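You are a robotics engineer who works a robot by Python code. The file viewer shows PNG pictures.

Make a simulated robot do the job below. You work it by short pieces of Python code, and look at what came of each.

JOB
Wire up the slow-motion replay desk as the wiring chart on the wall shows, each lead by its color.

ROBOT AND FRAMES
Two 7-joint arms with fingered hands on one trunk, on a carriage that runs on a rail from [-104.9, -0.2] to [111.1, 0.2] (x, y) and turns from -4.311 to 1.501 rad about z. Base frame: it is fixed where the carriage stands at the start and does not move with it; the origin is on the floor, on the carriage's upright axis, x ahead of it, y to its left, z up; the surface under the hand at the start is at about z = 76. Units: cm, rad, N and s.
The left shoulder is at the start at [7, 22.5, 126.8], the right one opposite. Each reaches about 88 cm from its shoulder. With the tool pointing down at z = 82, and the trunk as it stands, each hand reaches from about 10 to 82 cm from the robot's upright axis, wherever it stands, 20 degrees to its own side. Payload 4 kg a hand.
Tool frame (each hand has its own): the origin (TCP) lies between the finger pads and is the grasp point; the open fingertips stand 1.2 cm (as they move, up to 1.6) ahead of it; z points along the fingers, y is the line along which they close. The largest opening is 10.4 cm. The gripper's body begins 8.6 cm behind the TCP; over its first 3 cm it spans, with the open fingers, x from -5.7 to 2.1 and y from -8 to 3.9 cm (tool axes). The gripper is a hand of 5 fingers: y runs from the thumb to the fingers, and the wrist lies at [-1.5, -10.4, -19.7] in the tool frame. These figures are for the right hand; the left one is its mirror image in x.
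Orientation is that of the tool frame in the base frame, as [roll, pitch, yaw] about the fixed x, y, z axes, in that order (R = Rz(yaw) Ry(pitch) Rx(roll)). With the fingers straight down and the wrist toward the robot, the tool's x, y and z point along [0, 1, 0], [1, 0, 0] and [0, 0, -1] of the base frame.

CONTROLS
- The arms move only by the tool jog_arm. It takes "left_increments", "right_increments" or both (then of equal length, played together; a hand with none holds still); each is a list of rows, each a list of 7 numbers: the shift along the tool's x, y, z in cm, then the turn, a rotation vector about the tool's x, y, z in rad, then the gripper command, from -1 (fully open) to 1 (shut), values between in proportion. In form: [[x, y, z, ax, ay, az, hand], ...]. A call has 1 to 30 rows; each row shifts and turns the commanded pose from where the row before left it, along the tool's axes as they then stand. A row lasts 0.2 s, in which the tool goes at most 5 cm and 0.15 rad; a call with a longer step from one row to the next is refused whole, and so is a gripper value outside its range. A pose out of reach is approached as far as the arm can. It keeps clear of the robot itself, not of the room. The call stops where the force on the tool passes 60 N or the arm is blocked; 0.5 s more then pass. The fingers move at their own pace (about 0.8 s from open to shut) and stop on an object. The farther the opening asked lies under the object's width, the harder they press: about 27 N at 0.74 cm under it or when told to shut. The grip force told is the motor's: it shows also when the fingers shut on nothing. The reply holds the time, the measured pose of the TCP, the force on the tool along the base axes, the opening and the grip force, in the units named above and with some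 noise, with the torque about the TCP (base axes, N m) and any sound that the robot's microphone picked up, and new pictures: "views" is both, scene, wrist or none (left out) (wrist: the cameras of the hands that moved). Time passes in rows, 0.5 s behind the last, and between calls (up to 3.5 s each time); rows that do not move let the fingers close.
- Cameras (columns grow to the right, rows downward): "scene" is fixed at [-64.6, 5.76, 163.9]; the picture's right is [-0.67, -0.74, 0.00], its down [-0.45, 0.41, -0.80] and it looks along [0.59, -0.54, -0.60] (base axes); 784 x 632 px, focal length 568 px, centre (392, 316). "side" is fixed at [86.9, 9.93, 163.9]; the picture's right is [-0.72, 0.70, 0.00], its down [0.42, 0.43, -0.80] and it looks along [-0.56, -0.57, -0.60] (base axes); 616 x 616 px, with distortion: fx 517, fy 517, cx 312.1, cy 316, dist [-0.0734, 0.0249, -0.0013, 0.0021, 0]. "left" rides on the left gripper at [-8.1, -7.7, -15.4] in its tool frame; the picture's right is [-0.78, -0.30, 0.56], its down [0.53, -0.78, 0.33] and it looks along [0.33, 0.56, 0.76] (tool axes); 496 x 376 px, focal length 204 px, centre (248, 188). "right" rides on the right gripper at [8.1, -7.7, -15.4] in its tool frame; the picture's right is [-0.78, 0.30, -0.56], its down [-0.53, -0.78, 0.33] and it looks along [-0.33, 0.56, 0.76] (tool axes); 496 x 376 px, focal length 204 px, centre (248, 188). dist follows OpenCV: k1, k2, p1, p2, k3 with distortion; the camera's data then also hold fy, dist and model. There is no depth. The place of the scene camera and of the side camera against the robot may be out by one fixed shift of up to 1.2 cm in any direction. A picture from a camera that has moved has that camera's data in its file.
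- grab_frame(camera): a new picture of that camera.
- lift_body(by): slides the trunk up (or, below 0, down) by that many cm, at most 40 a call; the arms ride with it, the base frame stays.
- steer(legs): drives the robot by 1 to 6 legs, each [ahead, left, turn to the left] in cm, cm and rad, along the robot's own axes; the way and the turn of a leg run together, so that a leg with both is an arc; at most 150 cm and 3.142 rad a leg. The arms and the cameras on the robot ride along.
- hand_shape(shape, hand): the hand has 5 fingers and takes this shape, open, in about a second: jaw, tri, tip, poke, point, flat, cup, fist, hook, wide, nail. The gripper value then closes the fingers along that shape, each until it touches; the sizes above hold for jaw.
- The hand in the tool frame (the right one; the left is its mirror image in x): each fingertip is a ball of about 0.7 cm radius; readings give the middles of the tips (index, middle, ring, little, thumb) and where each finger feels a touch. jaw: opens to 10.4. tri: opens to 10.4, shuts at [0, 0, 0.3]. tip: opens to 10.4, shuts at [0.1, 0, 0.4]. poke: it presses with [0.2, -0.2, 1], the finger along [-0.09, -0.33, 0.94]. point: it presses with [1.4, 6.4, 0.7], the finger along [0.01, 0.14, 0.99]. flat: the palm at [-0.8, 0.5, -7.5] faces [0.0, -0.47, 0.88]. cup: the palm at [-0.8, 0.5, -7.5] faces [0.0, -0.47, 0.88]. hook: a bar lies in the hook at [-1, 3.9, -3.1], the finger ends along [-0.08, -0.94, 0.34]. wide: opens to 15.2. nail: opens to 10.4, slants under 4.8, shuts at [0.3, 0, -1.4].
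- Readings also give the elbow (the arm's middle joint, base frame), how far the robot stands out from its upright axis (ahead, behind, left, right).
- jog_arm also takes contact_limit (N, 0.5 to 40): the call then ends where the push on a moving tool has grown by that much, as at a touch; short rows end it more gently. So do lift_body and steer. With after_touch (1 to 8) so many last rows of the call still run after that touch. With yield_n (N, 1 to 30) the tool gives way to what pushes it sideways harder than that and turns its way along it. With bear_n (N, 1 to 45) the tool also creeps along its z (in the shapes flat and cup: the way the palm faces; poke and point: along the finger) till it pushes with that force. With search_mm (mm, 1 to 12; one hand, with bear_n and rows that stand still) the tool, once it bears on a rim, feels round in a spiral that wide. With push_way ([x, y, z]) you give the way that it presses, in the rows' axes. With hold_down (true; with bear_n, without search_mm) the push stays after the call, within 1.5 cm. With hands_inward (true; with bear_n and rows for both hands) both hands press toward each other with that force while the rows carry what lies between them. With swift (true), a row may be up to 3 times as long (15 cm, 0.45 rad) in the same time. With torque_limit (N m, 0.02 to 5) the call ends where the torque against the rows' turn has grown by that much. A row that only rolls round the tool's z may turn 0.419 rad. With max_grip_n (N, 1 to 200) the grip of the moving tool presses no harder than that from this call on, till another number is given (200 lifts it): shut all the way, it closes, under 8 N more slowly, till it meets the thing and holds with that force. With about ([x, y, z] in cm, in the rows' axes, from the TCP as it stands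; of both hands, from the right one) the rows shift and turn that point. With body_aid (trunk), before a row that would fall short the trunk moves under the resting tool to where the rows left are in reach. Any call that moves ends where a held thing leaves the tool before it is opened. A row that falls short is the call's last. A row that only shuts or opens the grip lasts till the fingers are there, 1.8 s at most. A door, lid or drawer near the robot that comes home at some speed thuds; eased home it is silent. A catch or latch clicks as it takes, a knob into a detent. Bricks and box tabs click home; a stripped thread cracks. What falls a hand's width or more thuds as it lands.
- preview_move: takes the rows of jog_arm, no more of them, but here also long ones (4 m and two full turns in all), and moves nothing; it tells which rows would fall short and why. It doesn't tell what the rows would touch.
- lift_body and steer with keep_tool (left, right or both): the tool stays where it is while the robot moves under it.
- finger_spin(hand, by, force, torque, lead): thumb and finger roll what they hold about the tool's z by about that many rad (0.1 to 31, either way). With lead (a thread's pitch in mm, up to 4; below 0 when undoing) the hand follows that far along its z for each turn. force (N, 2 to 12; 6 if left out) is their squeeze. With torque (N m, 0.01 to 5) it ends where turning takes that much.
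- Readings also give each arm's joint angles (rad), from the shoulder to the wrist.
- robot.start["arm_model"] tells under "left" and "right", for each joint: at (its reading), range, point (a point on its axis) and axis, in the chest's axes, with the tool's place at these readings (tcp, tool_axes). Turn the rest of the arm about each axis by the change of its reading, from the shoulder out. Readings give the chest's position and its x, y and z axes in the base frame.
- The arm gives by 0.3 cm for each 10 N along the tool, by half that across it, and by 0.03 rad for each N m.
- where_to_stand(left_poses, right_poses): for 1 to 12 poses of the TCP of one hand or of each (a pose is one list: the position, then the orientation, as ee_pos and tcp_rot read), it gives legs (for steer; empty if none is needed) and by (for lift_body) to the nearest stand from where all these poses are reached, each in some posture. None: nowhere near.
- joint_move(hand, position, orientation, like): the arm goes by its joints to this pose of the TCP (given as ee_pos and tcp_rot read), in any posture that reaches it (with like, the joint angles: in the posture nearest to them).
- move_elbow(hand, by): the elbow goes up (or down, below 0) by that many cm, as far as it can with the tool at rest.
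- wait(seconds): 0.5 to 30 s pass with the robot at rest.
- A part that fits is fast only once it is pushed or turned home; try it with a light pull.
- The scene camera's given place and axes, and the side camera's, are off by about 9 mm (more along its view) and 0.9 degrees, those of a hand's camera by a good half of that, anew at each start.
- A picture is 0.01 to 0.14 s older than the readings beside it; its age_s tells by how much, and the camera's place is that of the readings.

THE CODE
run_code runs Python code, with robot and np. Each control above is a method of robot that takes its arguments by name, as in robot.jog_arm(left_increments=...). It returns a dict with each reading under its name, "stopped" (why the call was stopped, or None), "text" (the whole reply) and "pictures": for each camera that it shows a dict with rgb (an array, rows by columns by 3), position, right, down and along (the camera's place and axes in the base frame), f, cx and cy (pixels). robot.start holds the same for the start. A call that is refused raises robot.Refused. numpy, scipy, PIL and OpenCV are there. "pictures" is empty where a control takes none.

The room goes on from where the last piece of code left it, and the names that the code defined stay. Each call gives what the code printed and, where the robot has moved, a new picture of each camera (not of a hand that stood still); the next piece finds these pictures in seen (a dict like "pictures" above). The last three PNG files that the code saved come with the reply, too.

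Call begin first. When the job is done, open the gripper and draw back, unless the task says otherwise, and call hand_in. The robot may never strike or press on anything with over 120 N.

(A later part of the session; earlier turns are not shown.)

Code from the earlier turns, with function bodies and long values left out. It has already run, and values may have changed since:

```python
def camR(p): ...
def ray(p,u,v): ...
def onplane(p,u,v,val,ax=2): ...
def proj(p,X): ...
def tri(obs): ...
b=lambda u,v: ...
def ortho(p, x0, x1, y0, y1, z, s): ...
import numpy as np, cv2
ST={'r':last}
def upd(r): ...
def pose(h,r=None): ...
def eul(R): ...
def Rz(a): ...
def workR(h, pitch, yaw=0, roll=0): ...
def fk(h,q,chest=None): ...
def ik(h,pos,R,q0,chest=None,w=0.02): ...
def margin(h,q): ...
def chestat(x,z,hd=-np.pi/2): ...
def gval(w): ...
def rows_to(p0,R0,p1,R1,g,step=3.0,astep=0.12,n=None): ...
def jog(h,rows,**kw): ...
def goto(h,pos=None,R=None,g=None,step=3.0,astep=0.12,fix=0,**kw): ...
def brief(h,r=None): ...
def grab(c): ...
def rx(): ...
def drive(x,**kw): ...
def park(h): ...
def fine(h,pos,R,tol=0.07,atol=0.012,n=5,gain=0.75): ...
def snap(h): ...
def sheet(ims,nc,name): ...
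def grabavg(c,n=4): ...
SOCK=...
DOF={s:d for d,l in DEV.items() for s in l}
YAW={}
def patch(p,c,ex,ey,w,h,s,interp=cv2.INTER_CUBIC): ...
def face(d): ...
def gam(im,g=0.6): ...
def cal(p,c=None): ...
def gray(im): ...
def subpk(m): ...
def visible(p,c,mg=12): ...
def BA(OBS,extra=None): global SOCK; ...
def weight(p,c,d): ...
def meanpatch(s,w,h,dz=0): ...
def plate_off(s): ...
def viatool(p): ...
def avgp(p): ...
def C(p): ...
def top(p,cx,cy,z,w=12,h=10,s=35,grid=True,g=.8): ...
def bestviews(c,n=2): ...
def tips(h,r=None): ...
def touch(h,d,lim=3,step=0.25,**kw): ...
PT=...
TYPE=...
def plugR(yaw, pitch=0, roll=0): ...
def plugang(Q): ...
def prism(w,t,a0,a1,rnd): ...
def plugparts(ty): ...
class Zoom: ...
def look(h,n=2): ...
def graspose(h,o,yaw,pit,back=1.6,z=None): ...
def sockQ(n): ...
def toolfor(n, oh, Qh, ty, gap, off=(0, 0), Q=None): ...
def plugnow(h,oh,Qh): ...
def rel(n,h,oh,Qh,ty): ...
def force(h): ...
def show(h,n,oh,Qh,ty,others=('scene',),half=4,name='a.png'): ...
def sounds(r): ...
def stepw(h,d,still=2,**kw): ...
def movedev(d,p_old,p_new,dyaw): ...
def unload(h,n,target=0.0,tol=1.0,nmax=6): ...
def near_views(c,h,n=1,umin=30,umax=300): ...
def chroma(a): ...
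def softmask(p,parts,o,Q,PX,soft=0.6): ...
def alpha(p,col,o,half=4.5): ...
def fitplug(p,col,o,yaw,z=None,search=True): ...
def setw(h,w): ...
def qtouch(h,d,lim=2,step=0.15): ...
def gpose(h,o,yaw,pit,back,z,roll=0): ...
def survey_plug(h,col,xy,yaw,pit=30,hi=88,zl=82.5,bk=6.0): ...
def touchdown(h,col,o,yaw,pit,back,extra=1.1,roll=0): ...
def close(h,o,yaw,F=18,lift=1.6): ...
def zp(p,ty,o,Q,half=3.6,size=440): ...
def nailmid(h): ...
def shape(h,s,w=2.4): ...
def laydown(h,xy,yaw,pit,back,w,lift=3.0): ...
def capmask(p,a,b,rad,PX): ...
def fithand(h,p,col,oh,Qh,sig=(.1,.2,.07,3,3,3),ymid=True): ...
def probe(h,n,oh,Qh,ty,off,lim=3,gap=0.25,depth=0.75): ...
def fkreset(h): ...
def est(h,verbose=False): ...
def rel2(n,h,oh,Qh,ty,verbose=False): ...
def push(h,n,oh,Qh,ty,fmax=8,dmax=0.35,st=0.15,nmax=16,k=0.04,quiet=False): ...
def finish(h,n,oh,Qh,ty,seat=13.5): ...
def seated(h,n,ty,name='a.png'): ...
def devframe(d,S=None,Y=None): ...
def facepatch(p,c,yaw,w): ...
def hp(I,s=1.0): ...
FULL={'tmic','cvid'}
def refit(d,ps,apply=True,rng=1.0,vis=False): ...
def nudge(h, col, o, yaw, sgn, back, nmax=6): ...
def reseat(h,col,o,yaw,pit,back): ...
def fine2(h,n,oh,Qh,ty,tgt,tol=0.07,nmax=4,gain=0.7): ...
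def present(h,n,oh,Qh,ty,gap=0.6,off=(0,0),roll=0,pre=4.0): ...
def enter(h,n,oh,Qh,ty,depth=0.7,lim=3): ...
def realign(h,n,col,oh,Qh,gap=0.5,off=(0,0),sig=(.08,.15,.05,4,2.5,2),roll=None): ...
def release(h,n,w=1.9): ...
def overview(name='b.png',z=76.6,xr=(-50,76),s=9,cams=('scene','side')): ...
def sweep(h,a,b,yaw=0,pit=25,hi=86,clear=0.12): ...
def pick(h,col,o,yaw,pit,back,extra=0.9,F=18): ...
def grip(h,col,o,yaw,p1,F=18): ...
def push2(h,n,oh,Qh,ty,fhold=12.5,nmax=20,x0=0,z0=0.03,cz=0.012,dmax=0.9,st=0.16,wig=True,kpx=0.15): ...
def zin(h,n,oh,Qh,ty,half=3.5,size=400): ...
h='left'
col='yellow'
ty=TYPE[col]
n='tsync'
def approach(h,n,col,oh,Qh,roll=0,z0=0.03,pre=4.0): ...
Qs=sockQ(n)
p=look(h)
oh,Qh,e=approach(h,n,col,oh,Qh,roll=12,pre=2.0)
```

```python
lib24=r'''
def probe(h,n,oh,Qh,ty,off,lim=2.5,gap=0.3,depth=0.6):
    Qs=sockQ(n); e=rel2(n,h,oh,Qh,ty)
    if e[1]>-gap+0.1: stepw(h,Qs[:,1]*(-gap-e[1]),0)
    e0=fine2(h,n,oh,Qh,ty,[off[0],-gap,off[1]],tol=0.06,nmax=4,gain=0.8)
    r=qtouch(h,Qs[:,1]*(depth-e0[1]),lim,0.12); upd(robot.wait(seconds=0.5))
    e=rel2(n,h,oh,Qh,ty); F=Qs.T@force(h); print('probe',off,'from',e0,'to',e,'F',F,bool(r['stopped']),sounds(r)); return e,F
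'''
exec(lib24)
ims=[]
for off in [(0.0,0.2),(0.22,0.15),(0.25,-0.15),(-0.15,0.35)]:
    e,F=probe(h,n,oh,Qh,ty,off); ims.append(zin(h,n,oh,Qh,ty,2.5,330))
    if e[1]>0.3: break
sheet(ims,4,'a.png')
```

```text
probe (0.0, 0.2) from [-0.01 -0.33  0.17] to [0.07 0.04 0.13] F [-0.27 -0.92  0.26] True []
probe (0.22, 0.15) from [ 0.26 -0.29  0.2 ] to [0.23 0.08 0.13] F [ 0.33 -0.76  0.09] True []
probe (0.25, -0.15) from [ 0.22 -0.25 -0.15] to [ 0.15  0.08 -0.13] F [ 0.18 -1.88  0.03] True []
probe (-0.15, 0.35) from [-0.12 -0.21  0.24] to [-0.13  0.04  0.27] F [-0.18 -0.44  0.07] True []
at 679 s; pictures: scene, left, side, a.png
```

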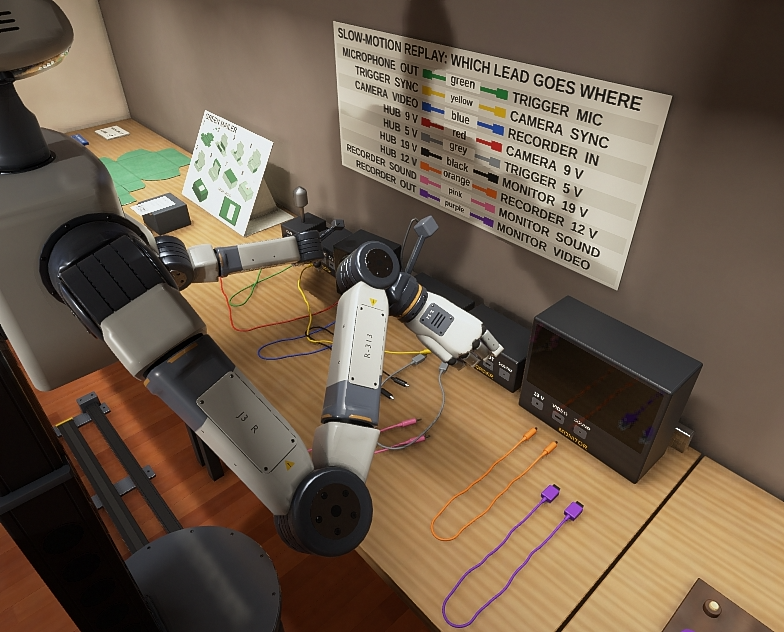

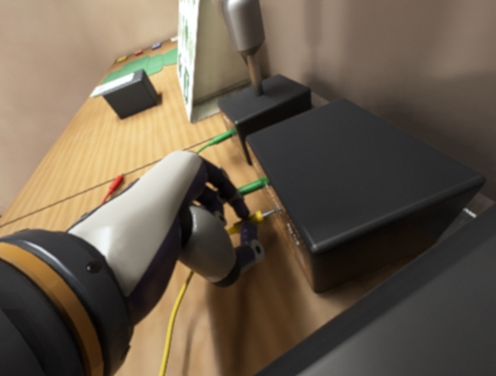

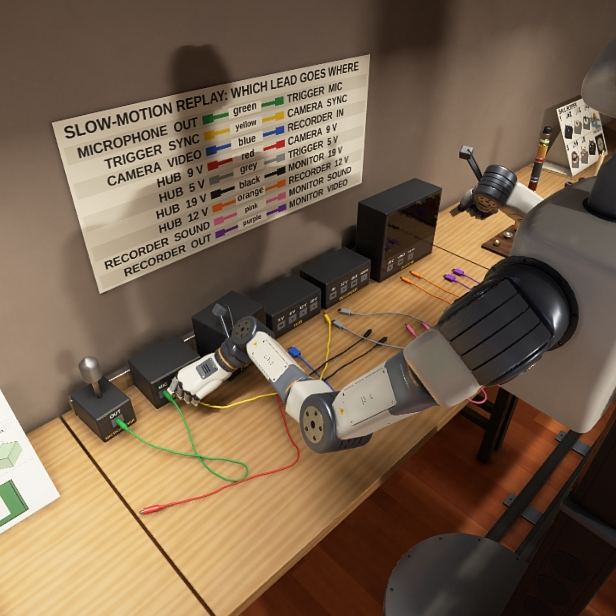

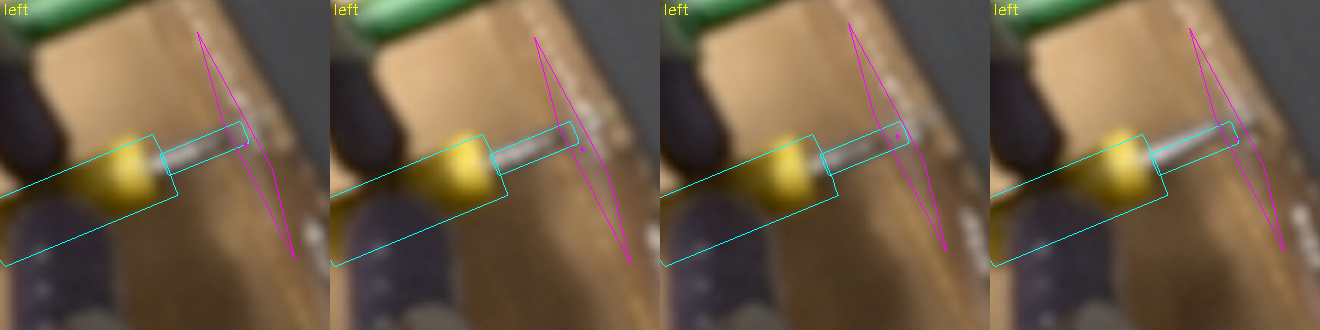

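```python
lib25=r'''
def holdat(h,oh,Qh,o,Q,step=1.2):
    R=Q@Qh.T; return goto(h,np.array(o,float)-R@oh,R,step=step,astep=0.07)
'''
exec(lib25)
goto(h,pose(h)[0]+[0,4,0.5],None,step=0.6); holdat(h,oh,Qh,[48,-60,85],plugR(0,0,0)); holdat(h,oh,Qh,[50,-58,85],plugR(38,0,6))
p=look(h); oo,Q=plugnow(h,oh,Qh); sd=cal(grabavg('side',5)); sc_=cal(grabavg('scene',5))
Z=[Zoom(p,oo,3.5,500),Zoom(sd,oo,3.5,500),Zoom(sc_,oo,3.5,500)]
sheet([z.im.copy() for z in Z]+[z.plug(ty,oo,Q).im for z in Z],3,'a.png'); brief(h)
```

```text
ee_pos: [49.42, -56.67, 83.92] | tcp_rot: [3.055, 0.419, 2.173] | wrist_force: [-0.7, -0.7, -0.2] | mean force: [-0.01, -0.28, 0.08] | moment: [0.0, -0.03, -0.01] | gripper_width: 0.35 | grip_force: 8.1 | touch: [[-0.15, 0.45, -0.97], -, -, -, [-0.1, -0.57, -0.76]] | joint angles: [0.471, 0.044, -0.202, 1.265, -0.691, -1.957, 2.318]
at 685 s; pictures: scene, left, side, a.png
```

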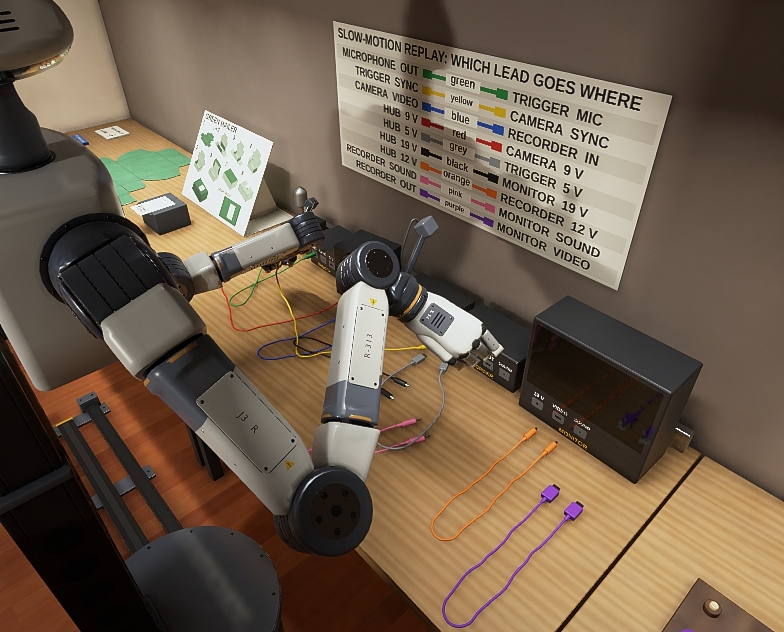

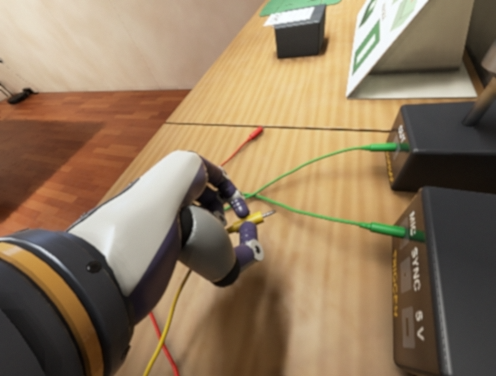

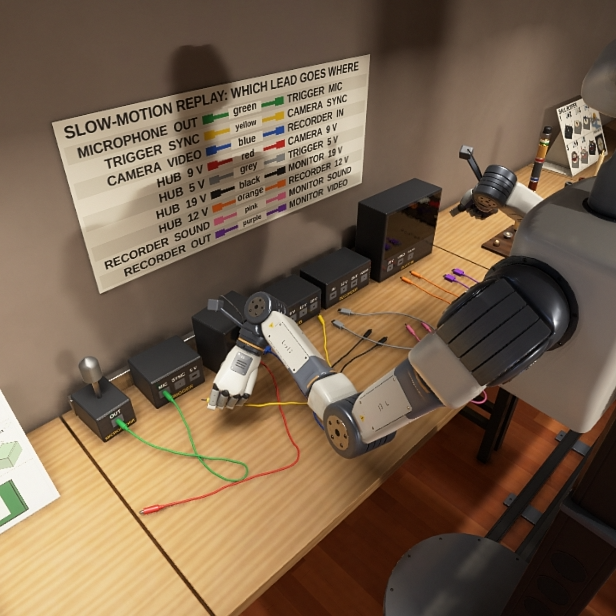

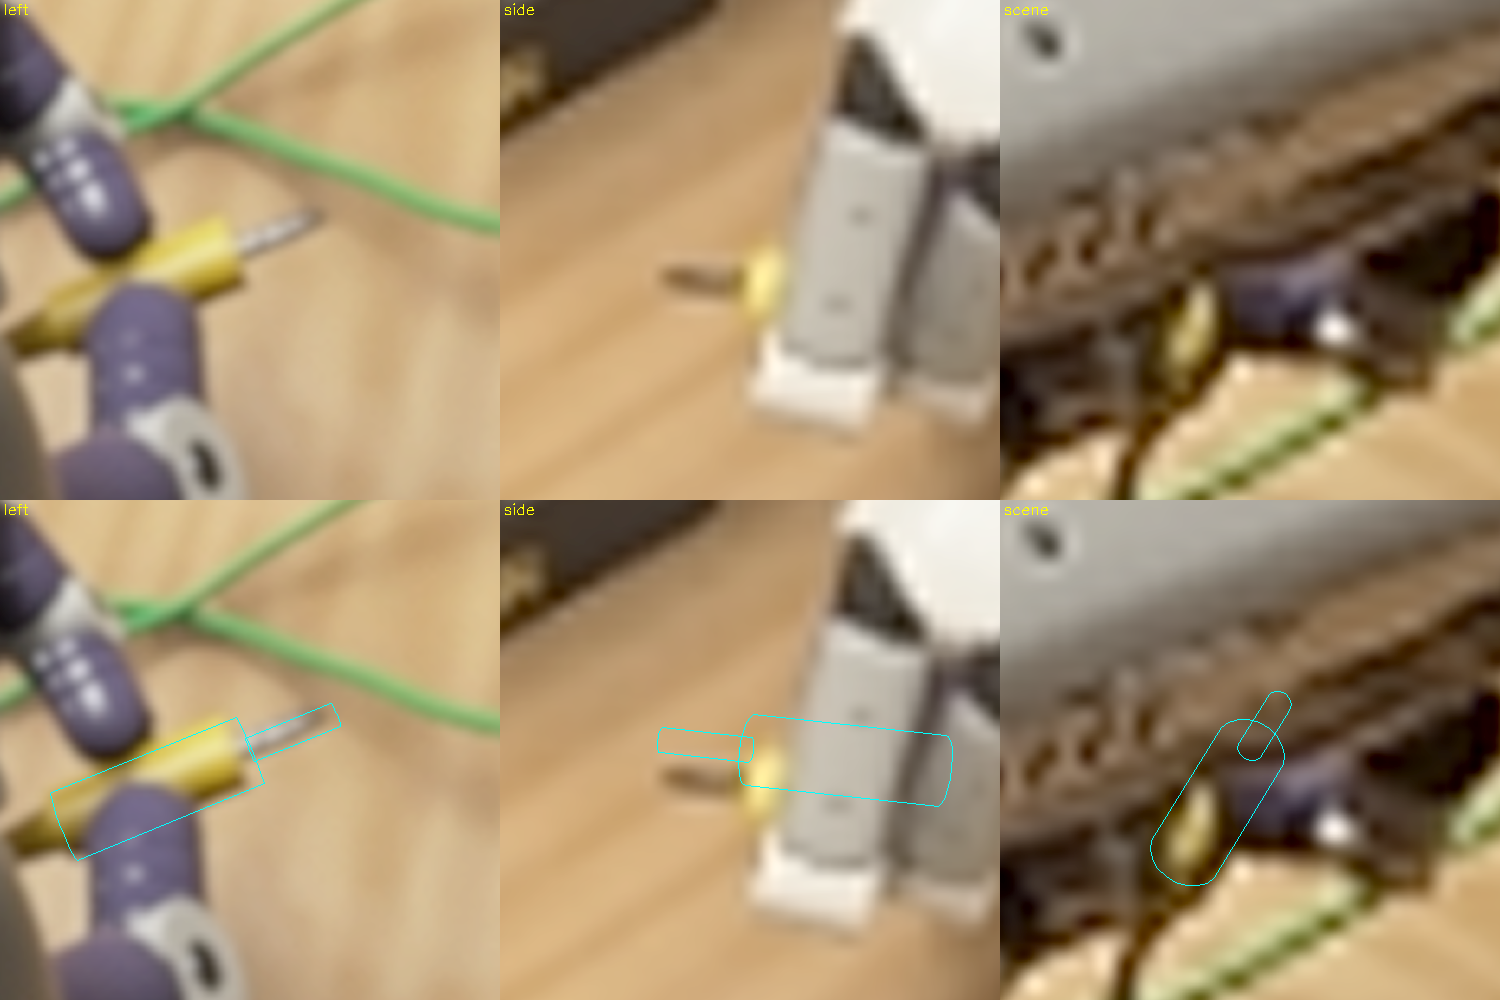

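```python
t,R=gpose(h,[47.5,-60,76.5],22,28,1.7,82); goto(h,t,R,step=0.8,astep=0.06)
goto(h,t-[0,0,3.8],R,step=0.6); r=qtouch(h,[0,0,-1.8],lim=3); print(tips(h)[[0,4],2],r[h+'_gripper_width'],r['stopped'])
setw(h,1.9); r=qtouch(h,[0,0,-0.8]); print(tips(h)[[0,4],2])
p=look(h); o,yaw,s=fitplug(p,col,[47.5,-60],22); print(o,yaw,s,((tips(h)[[0,4]]-o)@plugR(yaw)).round(2).tolist())
sheet([zp(p,ty,o,plugR(yaw),4.5,500)],1,'a.png')
```

```text
[77.2  77.33] 0.25 stopped in row 9 (left hand): the force on the tool changed by as much as was asked; the commanded pose now lies on the row's line, as far along as the tool got
[76.68 76.76]
[ 48.33 -59.98  76.45] 35.243373320452946 0.8197697670072381 [[1.31, -1.67, 0.24], [-1.97, -2.65, 0.33]]
at 695 s; pictures: scene, left, side, a.png
```

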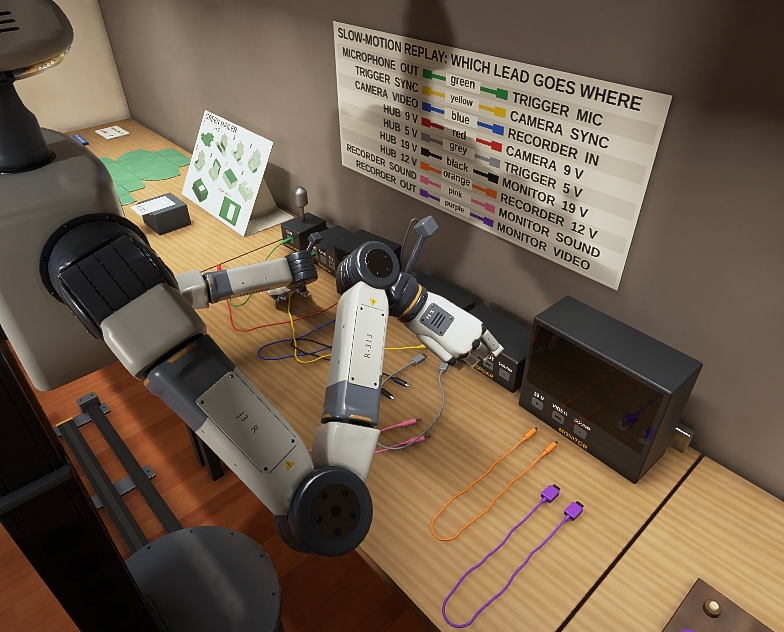

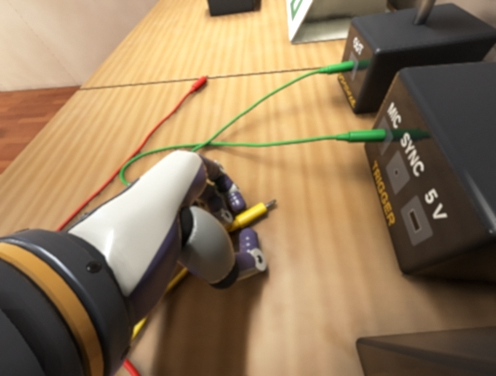

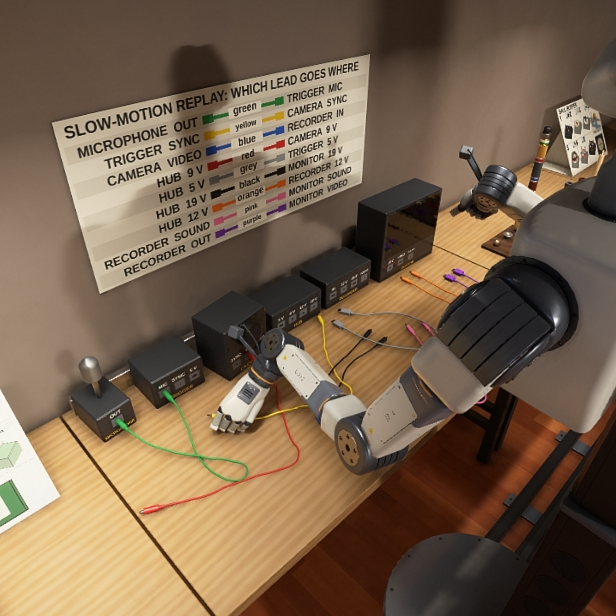

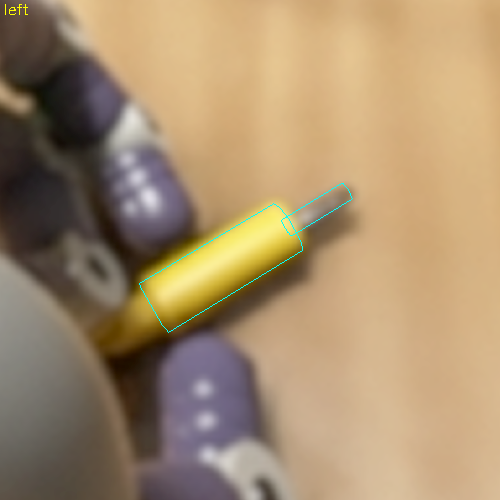

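```python
lib26=r'''
UP0={}
def contact_up(h,Qh,k=4):
    u=[];f=[]
    for i in range(k):
        r=upd(robot.wait(seconds=0.5)); T=r.get(h+'_touch')
        if T and T[0] and T[4]: u.append((np.array(T[0])+T[4])/2@Qh[:,2]); f.append((np.array(r[h+'_fingertips'][0])+r[h+'_fingertips'][4])/2@Qh[:,2])
    return (1.7*np.mean(u)-0.7*np.mean(f)) if u else np.nan
def mark_up(h,oh,Qh):
    UP0[h]=(contact_up(h,Qh),Qh.copy(),(oh-Qh[:,1]*1.7)@Qh[:,2]); print('up0',round(UP0[h][0],2),round(UP0[h][2],2))
def check_up(h,oh,Qh,col):
    if not PT[TYPE[col]]['rnd']: return oh
    c0,Q0,a0=UP0[h]; d=contact_up(h,Q0)-c0; m=(oh-Qh[:,1]*1.7)@Q0[:,2]-a0; print('height in pinch: touch',round(d,2),'model',round(m,2))
    return oh+Q0[:,2]*(d-m)*0.8 if abs(d-m)>0.12 else oh
def grip(h,col,o,yaw,p1,F=18):
    ty=TYPE[col]; oh,Qh,p2,p3=close(h,o,yaw,F)
    oh,Qh=fithand(h,p3,col,oh,Qh); oo,Q=plugnow(h,oh,Qh); mark_up(h,oh,Qh)
    sheet([zp(p1,ty,o,plugR(yaw),size=360),zp(p3,ty,oo,Q,size=360)],2,'c.png'); return oh,Qh
def approach(h,n,col,oh,Qh,roll=0,z0=0.03,pre=4.0):
    ty=TYPE[col]
    if not present(h,n,oh,Qh,ty,off=(0,z0),roll=roll,pre=pre,gap=0.8): 
        sheet([zin(h,n,oh,Qh,ty,6,500)],1,'a.png'); return oh,Qh,None
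    oh=check_up(h,oh,Qh,col)
    oh,Qh=realign(h,n,col,oh,Qh,off=(0,z0),gap=0.6,sig=(.08,.15,.03,5,2,2))
    oh2,Qh2=fithand(h,look(h),col,oh,Qh,(.06,.1,.03,3,1.5,2))
    if np.linalg.norm(oh2+Qh2[:,1]-oh-Qh[:,1])>0.08: oh,Qh=oh2,Qh2; print('again',fine2(h,n,oh,Qh,ty,[0,-.5,z0]))
    i0=zin(h,n,oh,Qh,ty,3)
    e=enter(h,n,oh,Qh,ty); sheet([i0,zin(h,n,oh,Qh,ty,3)],2,'a.png'); return oh,Qh,e
'''
exec(lib26)
goto(h,pose(h)[0]+[0,0,5],None,step=1); drive(10)
p,o,yaw,s=survey_plug(h,col,o,yaw,28,zl=82,bk=5)
p1=touchdown(h,col,o,yaw,28,1.45,0.9)
if tips(h)[[0,4],2].mean()<77.06:
    oh,Qh=grip(h,col,o,yaw,p1)
```

```text
goto off by 0.4 0.002
fit [ 48.07 -60.    76.45] 34.6 0.73
touch True None tips rel [[1.41, -1.38, 0.43], [-1.91, -1.42, 0.46]] z [76.88 76.91] q [0.476, 0.094, -0.108, 0.988, -0.648, -1.569, 2.456]
shut w 0.73 4.9 [[-0.21, 0.62, -1.17], None, None, None, [-0.18, -0.89, -1.31]]
held w 0.42 8.0 [[-0.31, 0.45, -1.07], None, None, None, [-0.36, -0.54, -1.08]] [-0.42, 0.78, -1.25] [-0.33, -1.18, -1.5]
inhand d(side,fwd,up,yaw,pitch,roll) [-0.09  0.06  0.02 -3.01 -1.12 -0.38] tip shift [-0.24  0.06 -0.03]
up0 0.92 1.16
at 716 s; pictures: scene, right, left, side, c.png
```

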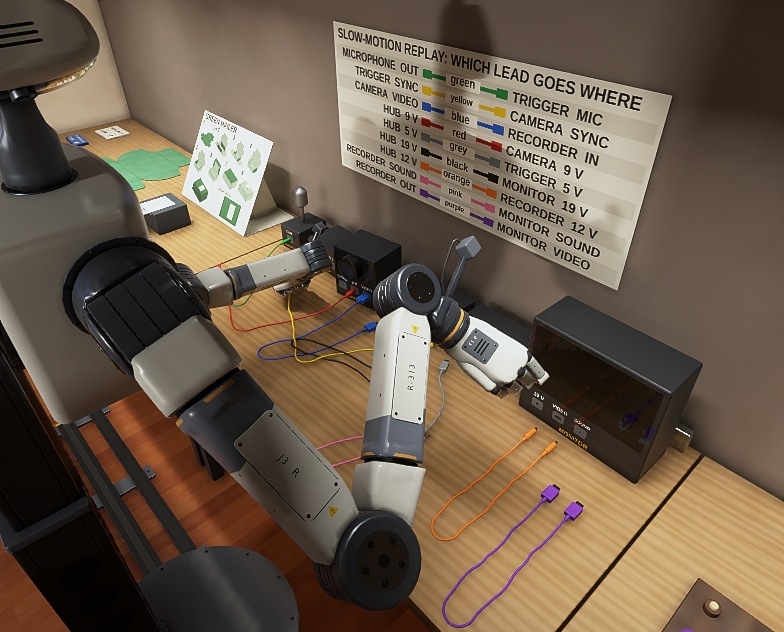

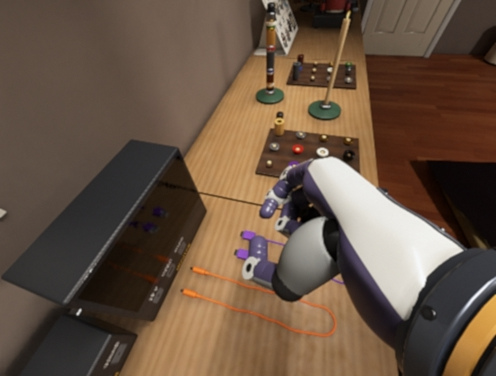

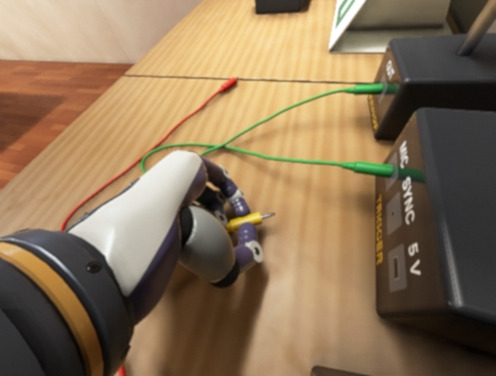

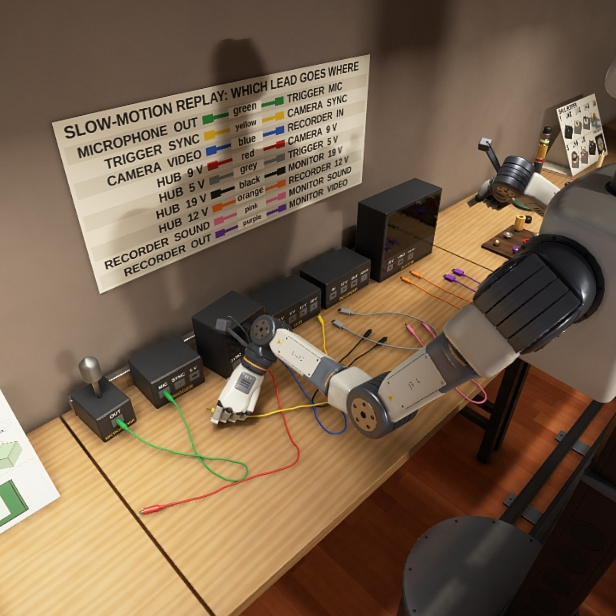

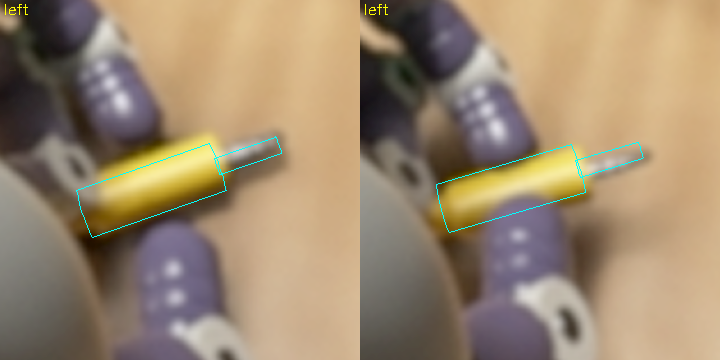

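```python
lib27=r'''
_alpha0=globals().get('_alpha0',alpha)
def alpha(p,col,o,half=4.5):
    PX,A=_alpha0(p,col,o,half)
    if col=='yellow':
        I=p['rgb'][PX[:,1].astype(int),PX[:,0].astype(int)].astype(float); k=(I[:,1]-I[:,2])/np.maximum(I[:,0]-I[:,2],15); sat=(I[:,0]-I[:,2])/(I[:,0]+5)
        w=(abs(k-.55)<.12)&(sat>.25); k0=np.median(k[w]) if w.sum()>30 else .55
        A=np.clip((k-k0-0.04)/0.2,0,1)*np.clip((sat-.2)/.2,0,1)*(k<1.15)
    return PX,A
'''
exec(lib27)
t,R=pose(h); goto(h,t+[0,0,2.5],R,step=0.8)
p=look(h); oh,Qh=fithand(h,p,col,oh,Qh); oo,Q=plugnow(h,oh,Qh); sd=cal(grabavg('side',5))
sheet([Zoom(p,oo,3,360).plug(ty,oo,Q).im,Zoom(sd,oo,3,360).plug(ty,oo,Q).im],2,'b.png')
holdat(h,oh,Qh,[49.5,-62,81.5],plugR(5,0,6)); drive(17)
oh,Qh,e=approach(h,n,col,oh,Qh,roll=12)
```

```text
inhand d(side,fwd,up,yaw,pitch,roll) [-0.06  0.14  0.01  2.59  0.9  -0.17] tip shift [0.08 0.14 0.05]
presented [-0.05 -0.69  0.01] [-0.53  0.04 11.97] q [0.51, 0.152, -0.363, 1.0, -0.689, -1.311, 2.138] [[-0.33, 0.3, -1.13], None, None, None, [-0.34, -0.7, -1.14]]
height in pinch: touch -0.01 model 0.01
inhand d(side,fwd,up,yaw,pitch,roll) [-0.14  0.04 -0.01  6.08  0.47  0.04] tip shift [0.18 0.02 0.01]
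realigned [ 0.06 -0.51 -0.02] [-1.11  0.17 11.9 ]
inhand d(side,fwd,up,yaw,pitch,roll) [-0.06  0.03 -0.01  1.93  0.24 -0.08] tip shift [0.04 0.03 0.  ]
enter [ 0.06 -0.52 -0.  ] -> [0.01 0.21 0.02] F [ 0.57 -0.28  0.16] True []
at 734 s; pictures: scene, right, left, side, b.png, a.png
```

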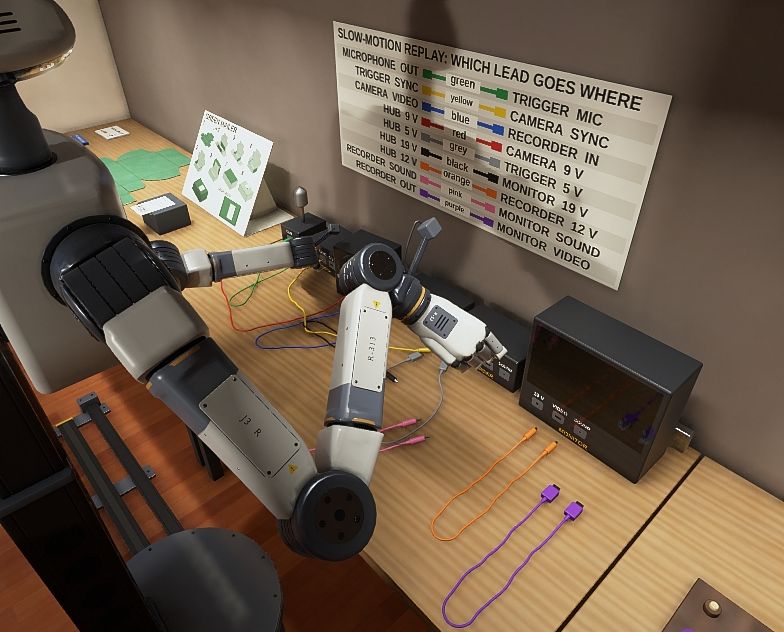

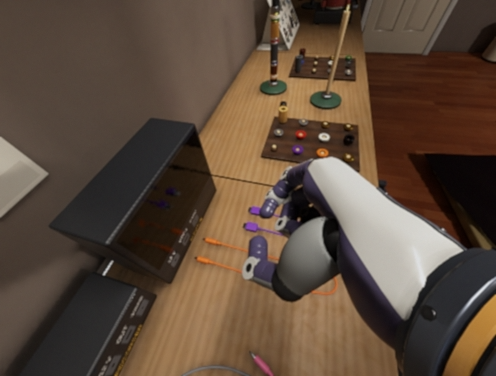

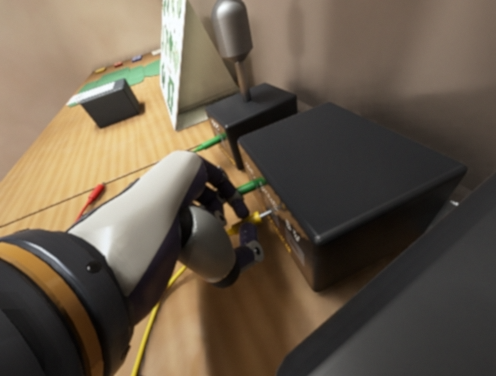

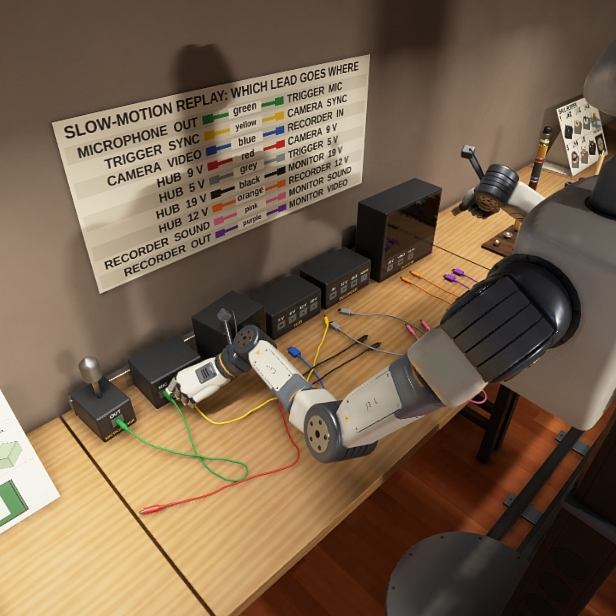

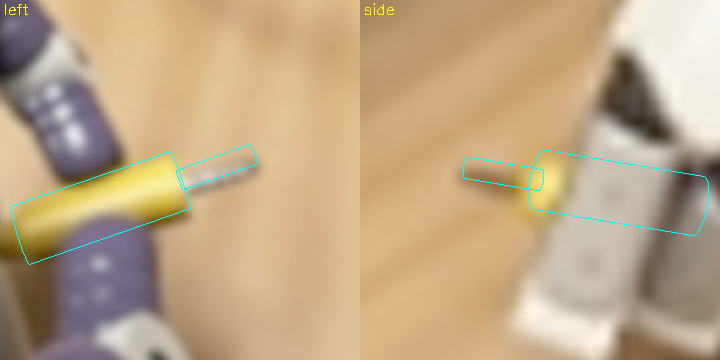

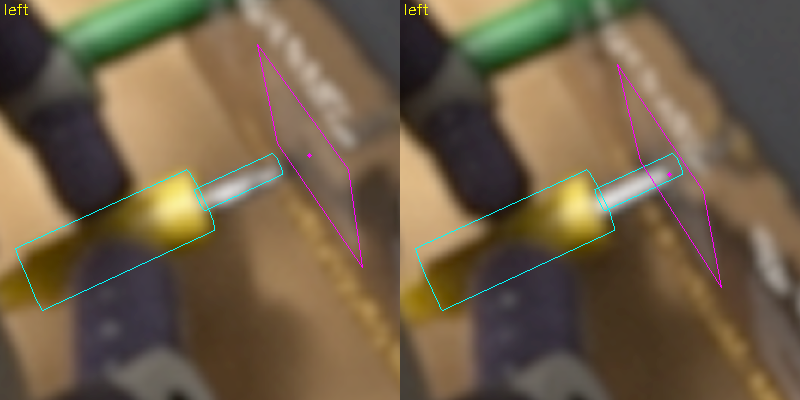

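```python
s=push2(h,n,oh,Qh,ty,fhold=13.5,nmax=18,dmax=0.9,x0=0.05,z0=0.12,kpx=0.1)
sheet([zin(h,n,oh,Qh,ty)],1,'a.png')
```

```text
[0.01 0.30 0.01|0.3 -2.4 0.1] [0.07 0.33 0.10|0.4 -3.4 -0.1] [0.08 0.44 0.22|0.3 -5.6 -0.3] [0.12 0.48 0.17|0.8 -7.8 -0.1] [0.16 0.62 0.17|0.3 -9.9 -0.1] [0.07 0.75 0.24|0.3 -9.9 -0.5] [0.06 0.98 0.25|0.1 -10.9 -0.1] [0.08 0.97 0.23|0.1 -11.4 0.1] [0.04 1.13 0.19|-1.3 -13.1 0.2] [0.01 1.31 0.38|-1.7 -10.5 0.1] [-0.13 1.48 0.46|-1.8 -9.4 -0.1] [-0.11 1.47 0.43|-0.9 -10.1 2.0] [-0.04 1.63 0.43|-2.3 -12.9 2.0] [-0.04 1.64 0.43|-2.1 -12.5 2.0] [-0.09 1.86 0.48|-2.1 -10.0 1.6] [-0.14 1.89 0.48|-3.0 -12.5 2.6] [-0.19 2.00 0.51|-3.5 -12.3 2.5] [-0.16 2.11 0.52|-3.6 -12.7 1.1] w 0.46 17.7
at 752 s; pictures: scene, left, side, a.png
```

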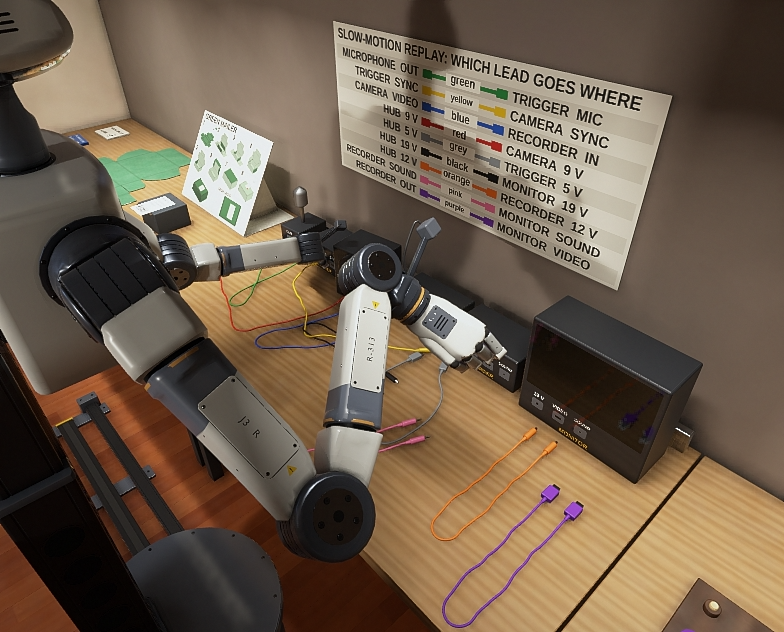

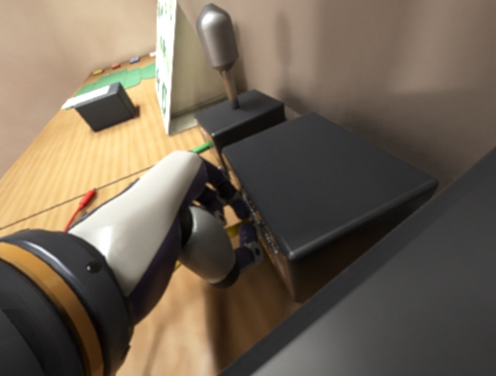

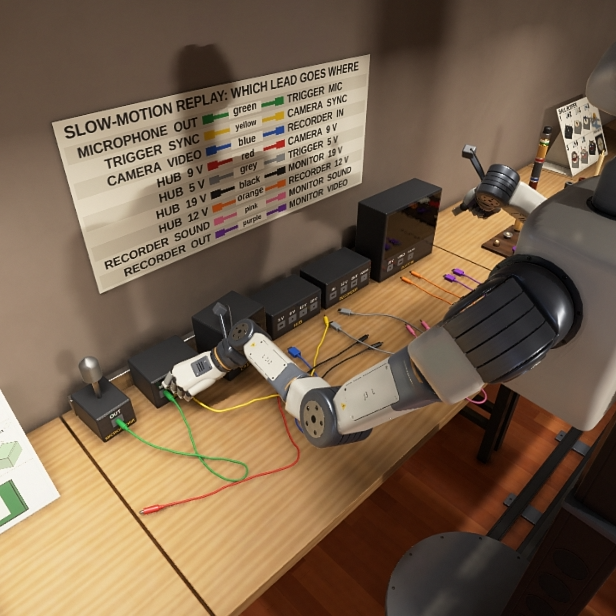

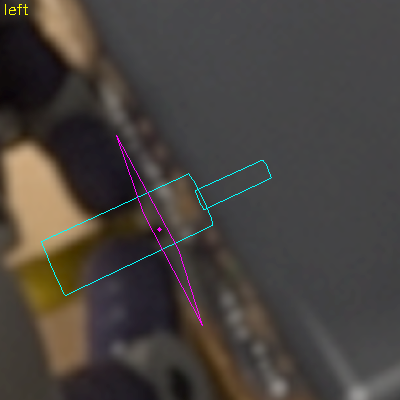

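```python
brief(h); print(ST['r'][h+'_fingertips'])
p=look(h,5); oo,Q=plugnow(h,oh,Qh); i0=Zoom(p,oo,3.5,500,g=.45).im
print(unload(h,n,target=-2,tol=1.0,nmax=6),rel2(n,h,oh,Qh,ty),sounds(ST['r'])); brief(h)
p=look(h,5); oo,Q=plugnow(h,oh,Qh)
sheet([i0,Zoom(p,oo,3.5,500,g=.45).sock(n).im,top(p,50,-75,84,16,16,31,g=.5)],3,'a.png')
```

```text
ee_pos: [49.93, -70.13, 79.19] | tcp_rot: [2.904, 0.457, 1.343] | wrist_force: [-4.4, 11.6, 1.7] | mean force: [-3.43, 12.84, 0.84] | moment: [-0.12, -0.07, -0.02] | gripper_width: 0.41 | grip_force: 18.3 | touch: [[-0.11, 0.17, -1.05], -, -, -, [-0.11, -0.86, -0.87]] | joint angles: [0.572, 0.162, -0.368, 0.922, -0.642, -1.201, 2.046]
[[-0.39, 0.7, -1.42], [0.8, -0.24, -5.91], [2.57, -0.39, -6.66], [3.65, -0.55, -7.0], [-0.24, -1.15, -1.51]]
[-0.7  -2.61 -0.06] [-0.25  1.98  0.68] []
ee_pos: [49.88, -70.0, 79.26] | tcp_rot: [2.904, 0.457, 1.341] | wrist_force: [-1.5, 2.5, -0.2] | mean force: [-0.67, 2.62, -0.06] | moment: [-0.02, 0.0, 0.01] | gripper_width: 0.29 | grip_force: 18.2 | touch: [[-0.18, 0.26, -1.0], -, -, -, [-0.12, -0.81, -0.75]] | joint angles: [0.564, 0.162, -0.365, 0.941, -0.644, -1.208, 2.04]
at 758 s; pictures: scene, side, a.png
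```

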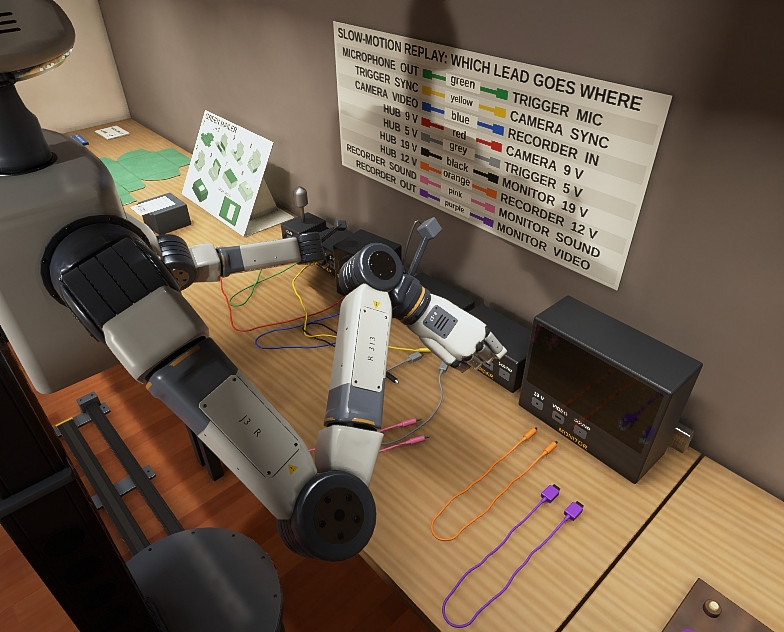

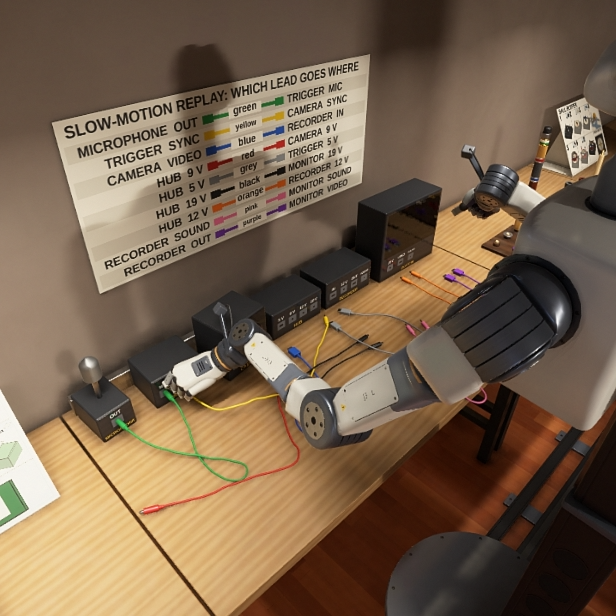

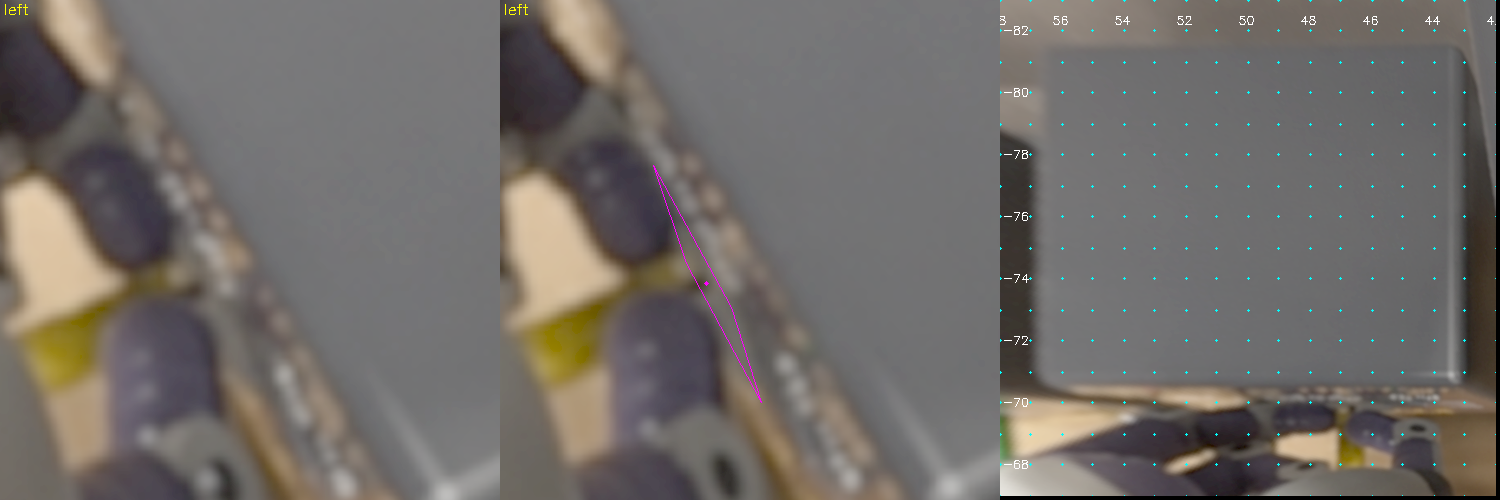

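```python
release(h,n,1.8); FULL.discard(n)
goto(h,[50,-58,87],workR(h,45,-10)); shape(h,'tip',1.8)
p=look(h,3); refit('trig',[p]); print(SOCK[n]); Qs=sockQ(n)
sheet([Zoom(p,SOCK[n],4.5,500,g=.6).im,Zoom(p,SOCK[n],4.5,500,g=.6).plug(ty,SOCK[n],Qs).plug(ty,SOCK['tmic'],Qs).sock(n).im],2,'a.png')
```

```text
refit trig dx,dy [-0.24 -0.12] dyaw 0.99 ncc [0.82]
[ 49.47 -70.52  79.8 ]
at 766 s; pictures: scene, left, side, a.png
```

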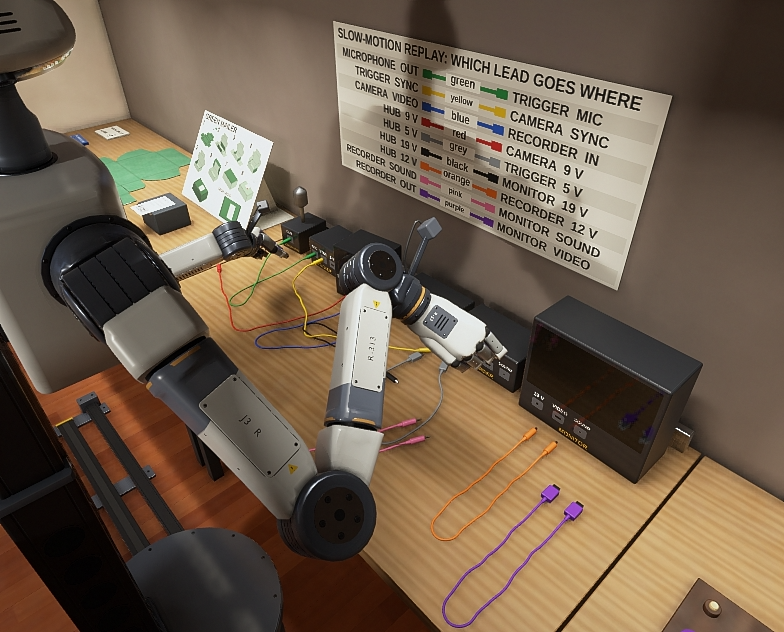

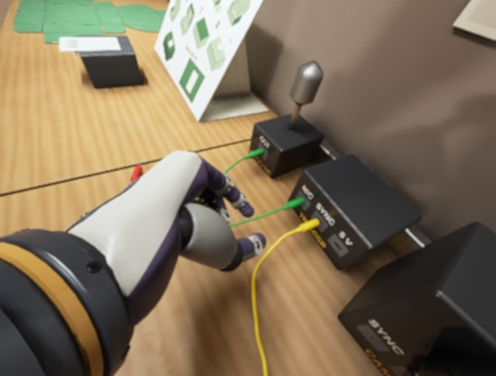

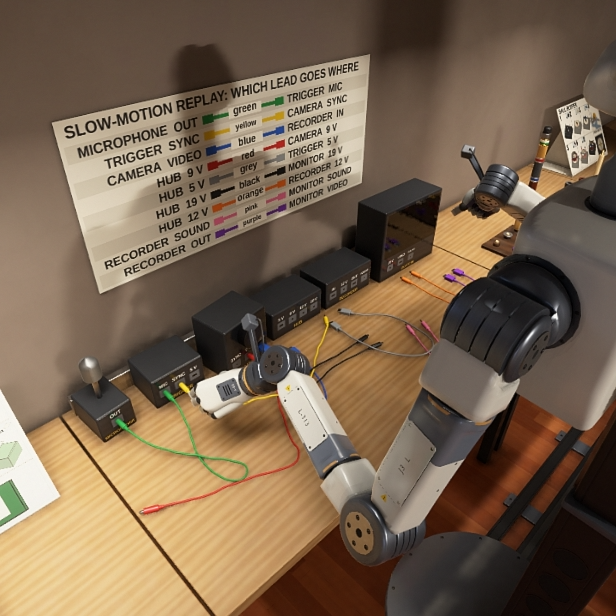

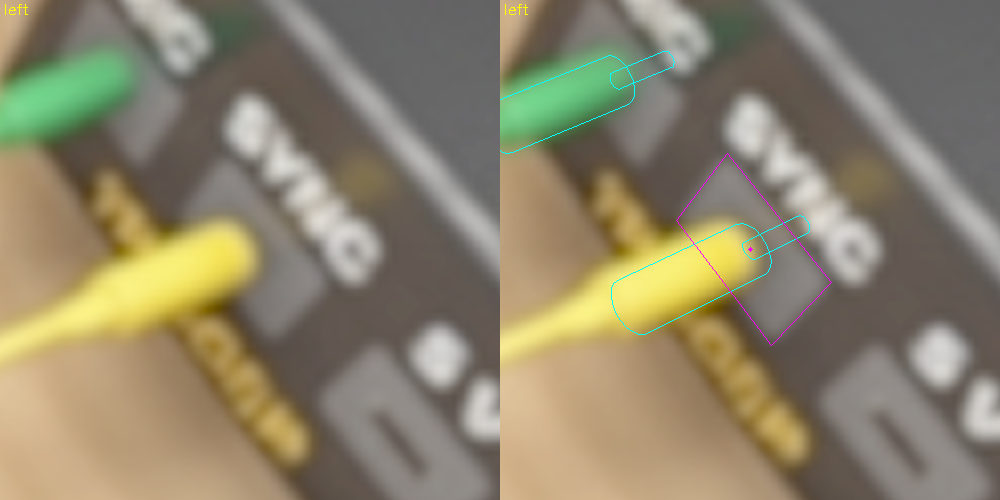

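```python
lib28=r'''
def regrip(h,n,col,out,pit=38,back=1.9,F=22,dz=0.0):
    ty=TYPE[col]; Qs=sockQ(n); o=SOCK[n]-Qs[:,1]*out; yw=YAW[DOF[n]]; setw(h,PT[ty]['w']+0.9)
    t,R=gpose(h,o,yw,pit,back,SOCK[n][2]+0.05+dz)
    goto(h,t+[0,0,3.5]-Qs[:,1]*3.5,R,step=1.5); goto(h,t+[0,0,1.6]-Qs[:,1]*0.8,R,step=0.7); fine(h,t+[0,0,1.6]-Qs[:,1]*0.8,R,n=2,tol=.15)
    r=goto(h,t,R,step=0.4,contact_limit=3)
    oh=R.T@(o-t); Qh=R.T@Qs; fkreset(h); print('at',fine2(h,n,oh,Qh,ty,[0,PT[ty]['pl']-out,0]),ST['r'].get(h+'_touch'))
    jog(h,[[0,0,0,0,0,0,1.0]]*2,max_grip_n=6); unload(h,n,tol=1.2,nmax=3)
    for f in(12,F): r=jog(h,[[0,0,0,0,0,0,1.0]]*3,max_grip_n=f)
    print(r[h+'_gripper_width'],r[h+'_grip_force'],r.get(h+'_touch'),Qs.T@force(h)); return oh,Qh
'''
exec(lib28)
oh,Qh=regrip(h,n,col,0.35)
s=push(h,n,oh,Qh,ty,fmax=17,dmax=0.7,nmax=10,k=0.04)
sheet([zin(h,n,oh,Qh,ty)],1,'a.png')
```

```text
at [0.02 0.99 0.  ] None
0.64 22.5 [[-0.11, 0.53, 0.27], None, None, None, [-0.13, -0.51, 0.19]] [-0.04 -0.48  0.15]
[0.09 0.99 -0.16|0.2 -3.8 0.2] [0.14 1.03 -0.17|-0.6 -5.9 0.3] [0.14 1.10 -0.16|0.5 -9.1 0.3] [0.12 1.13 -0.14|0.4 -12.3 0.0] [0.12 1.38 -0.11|-1.2 -10.1 0.3]['heard: snap'] w 0.63 22.1
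at 781 s; pictures: scene, left, side, a.png
```

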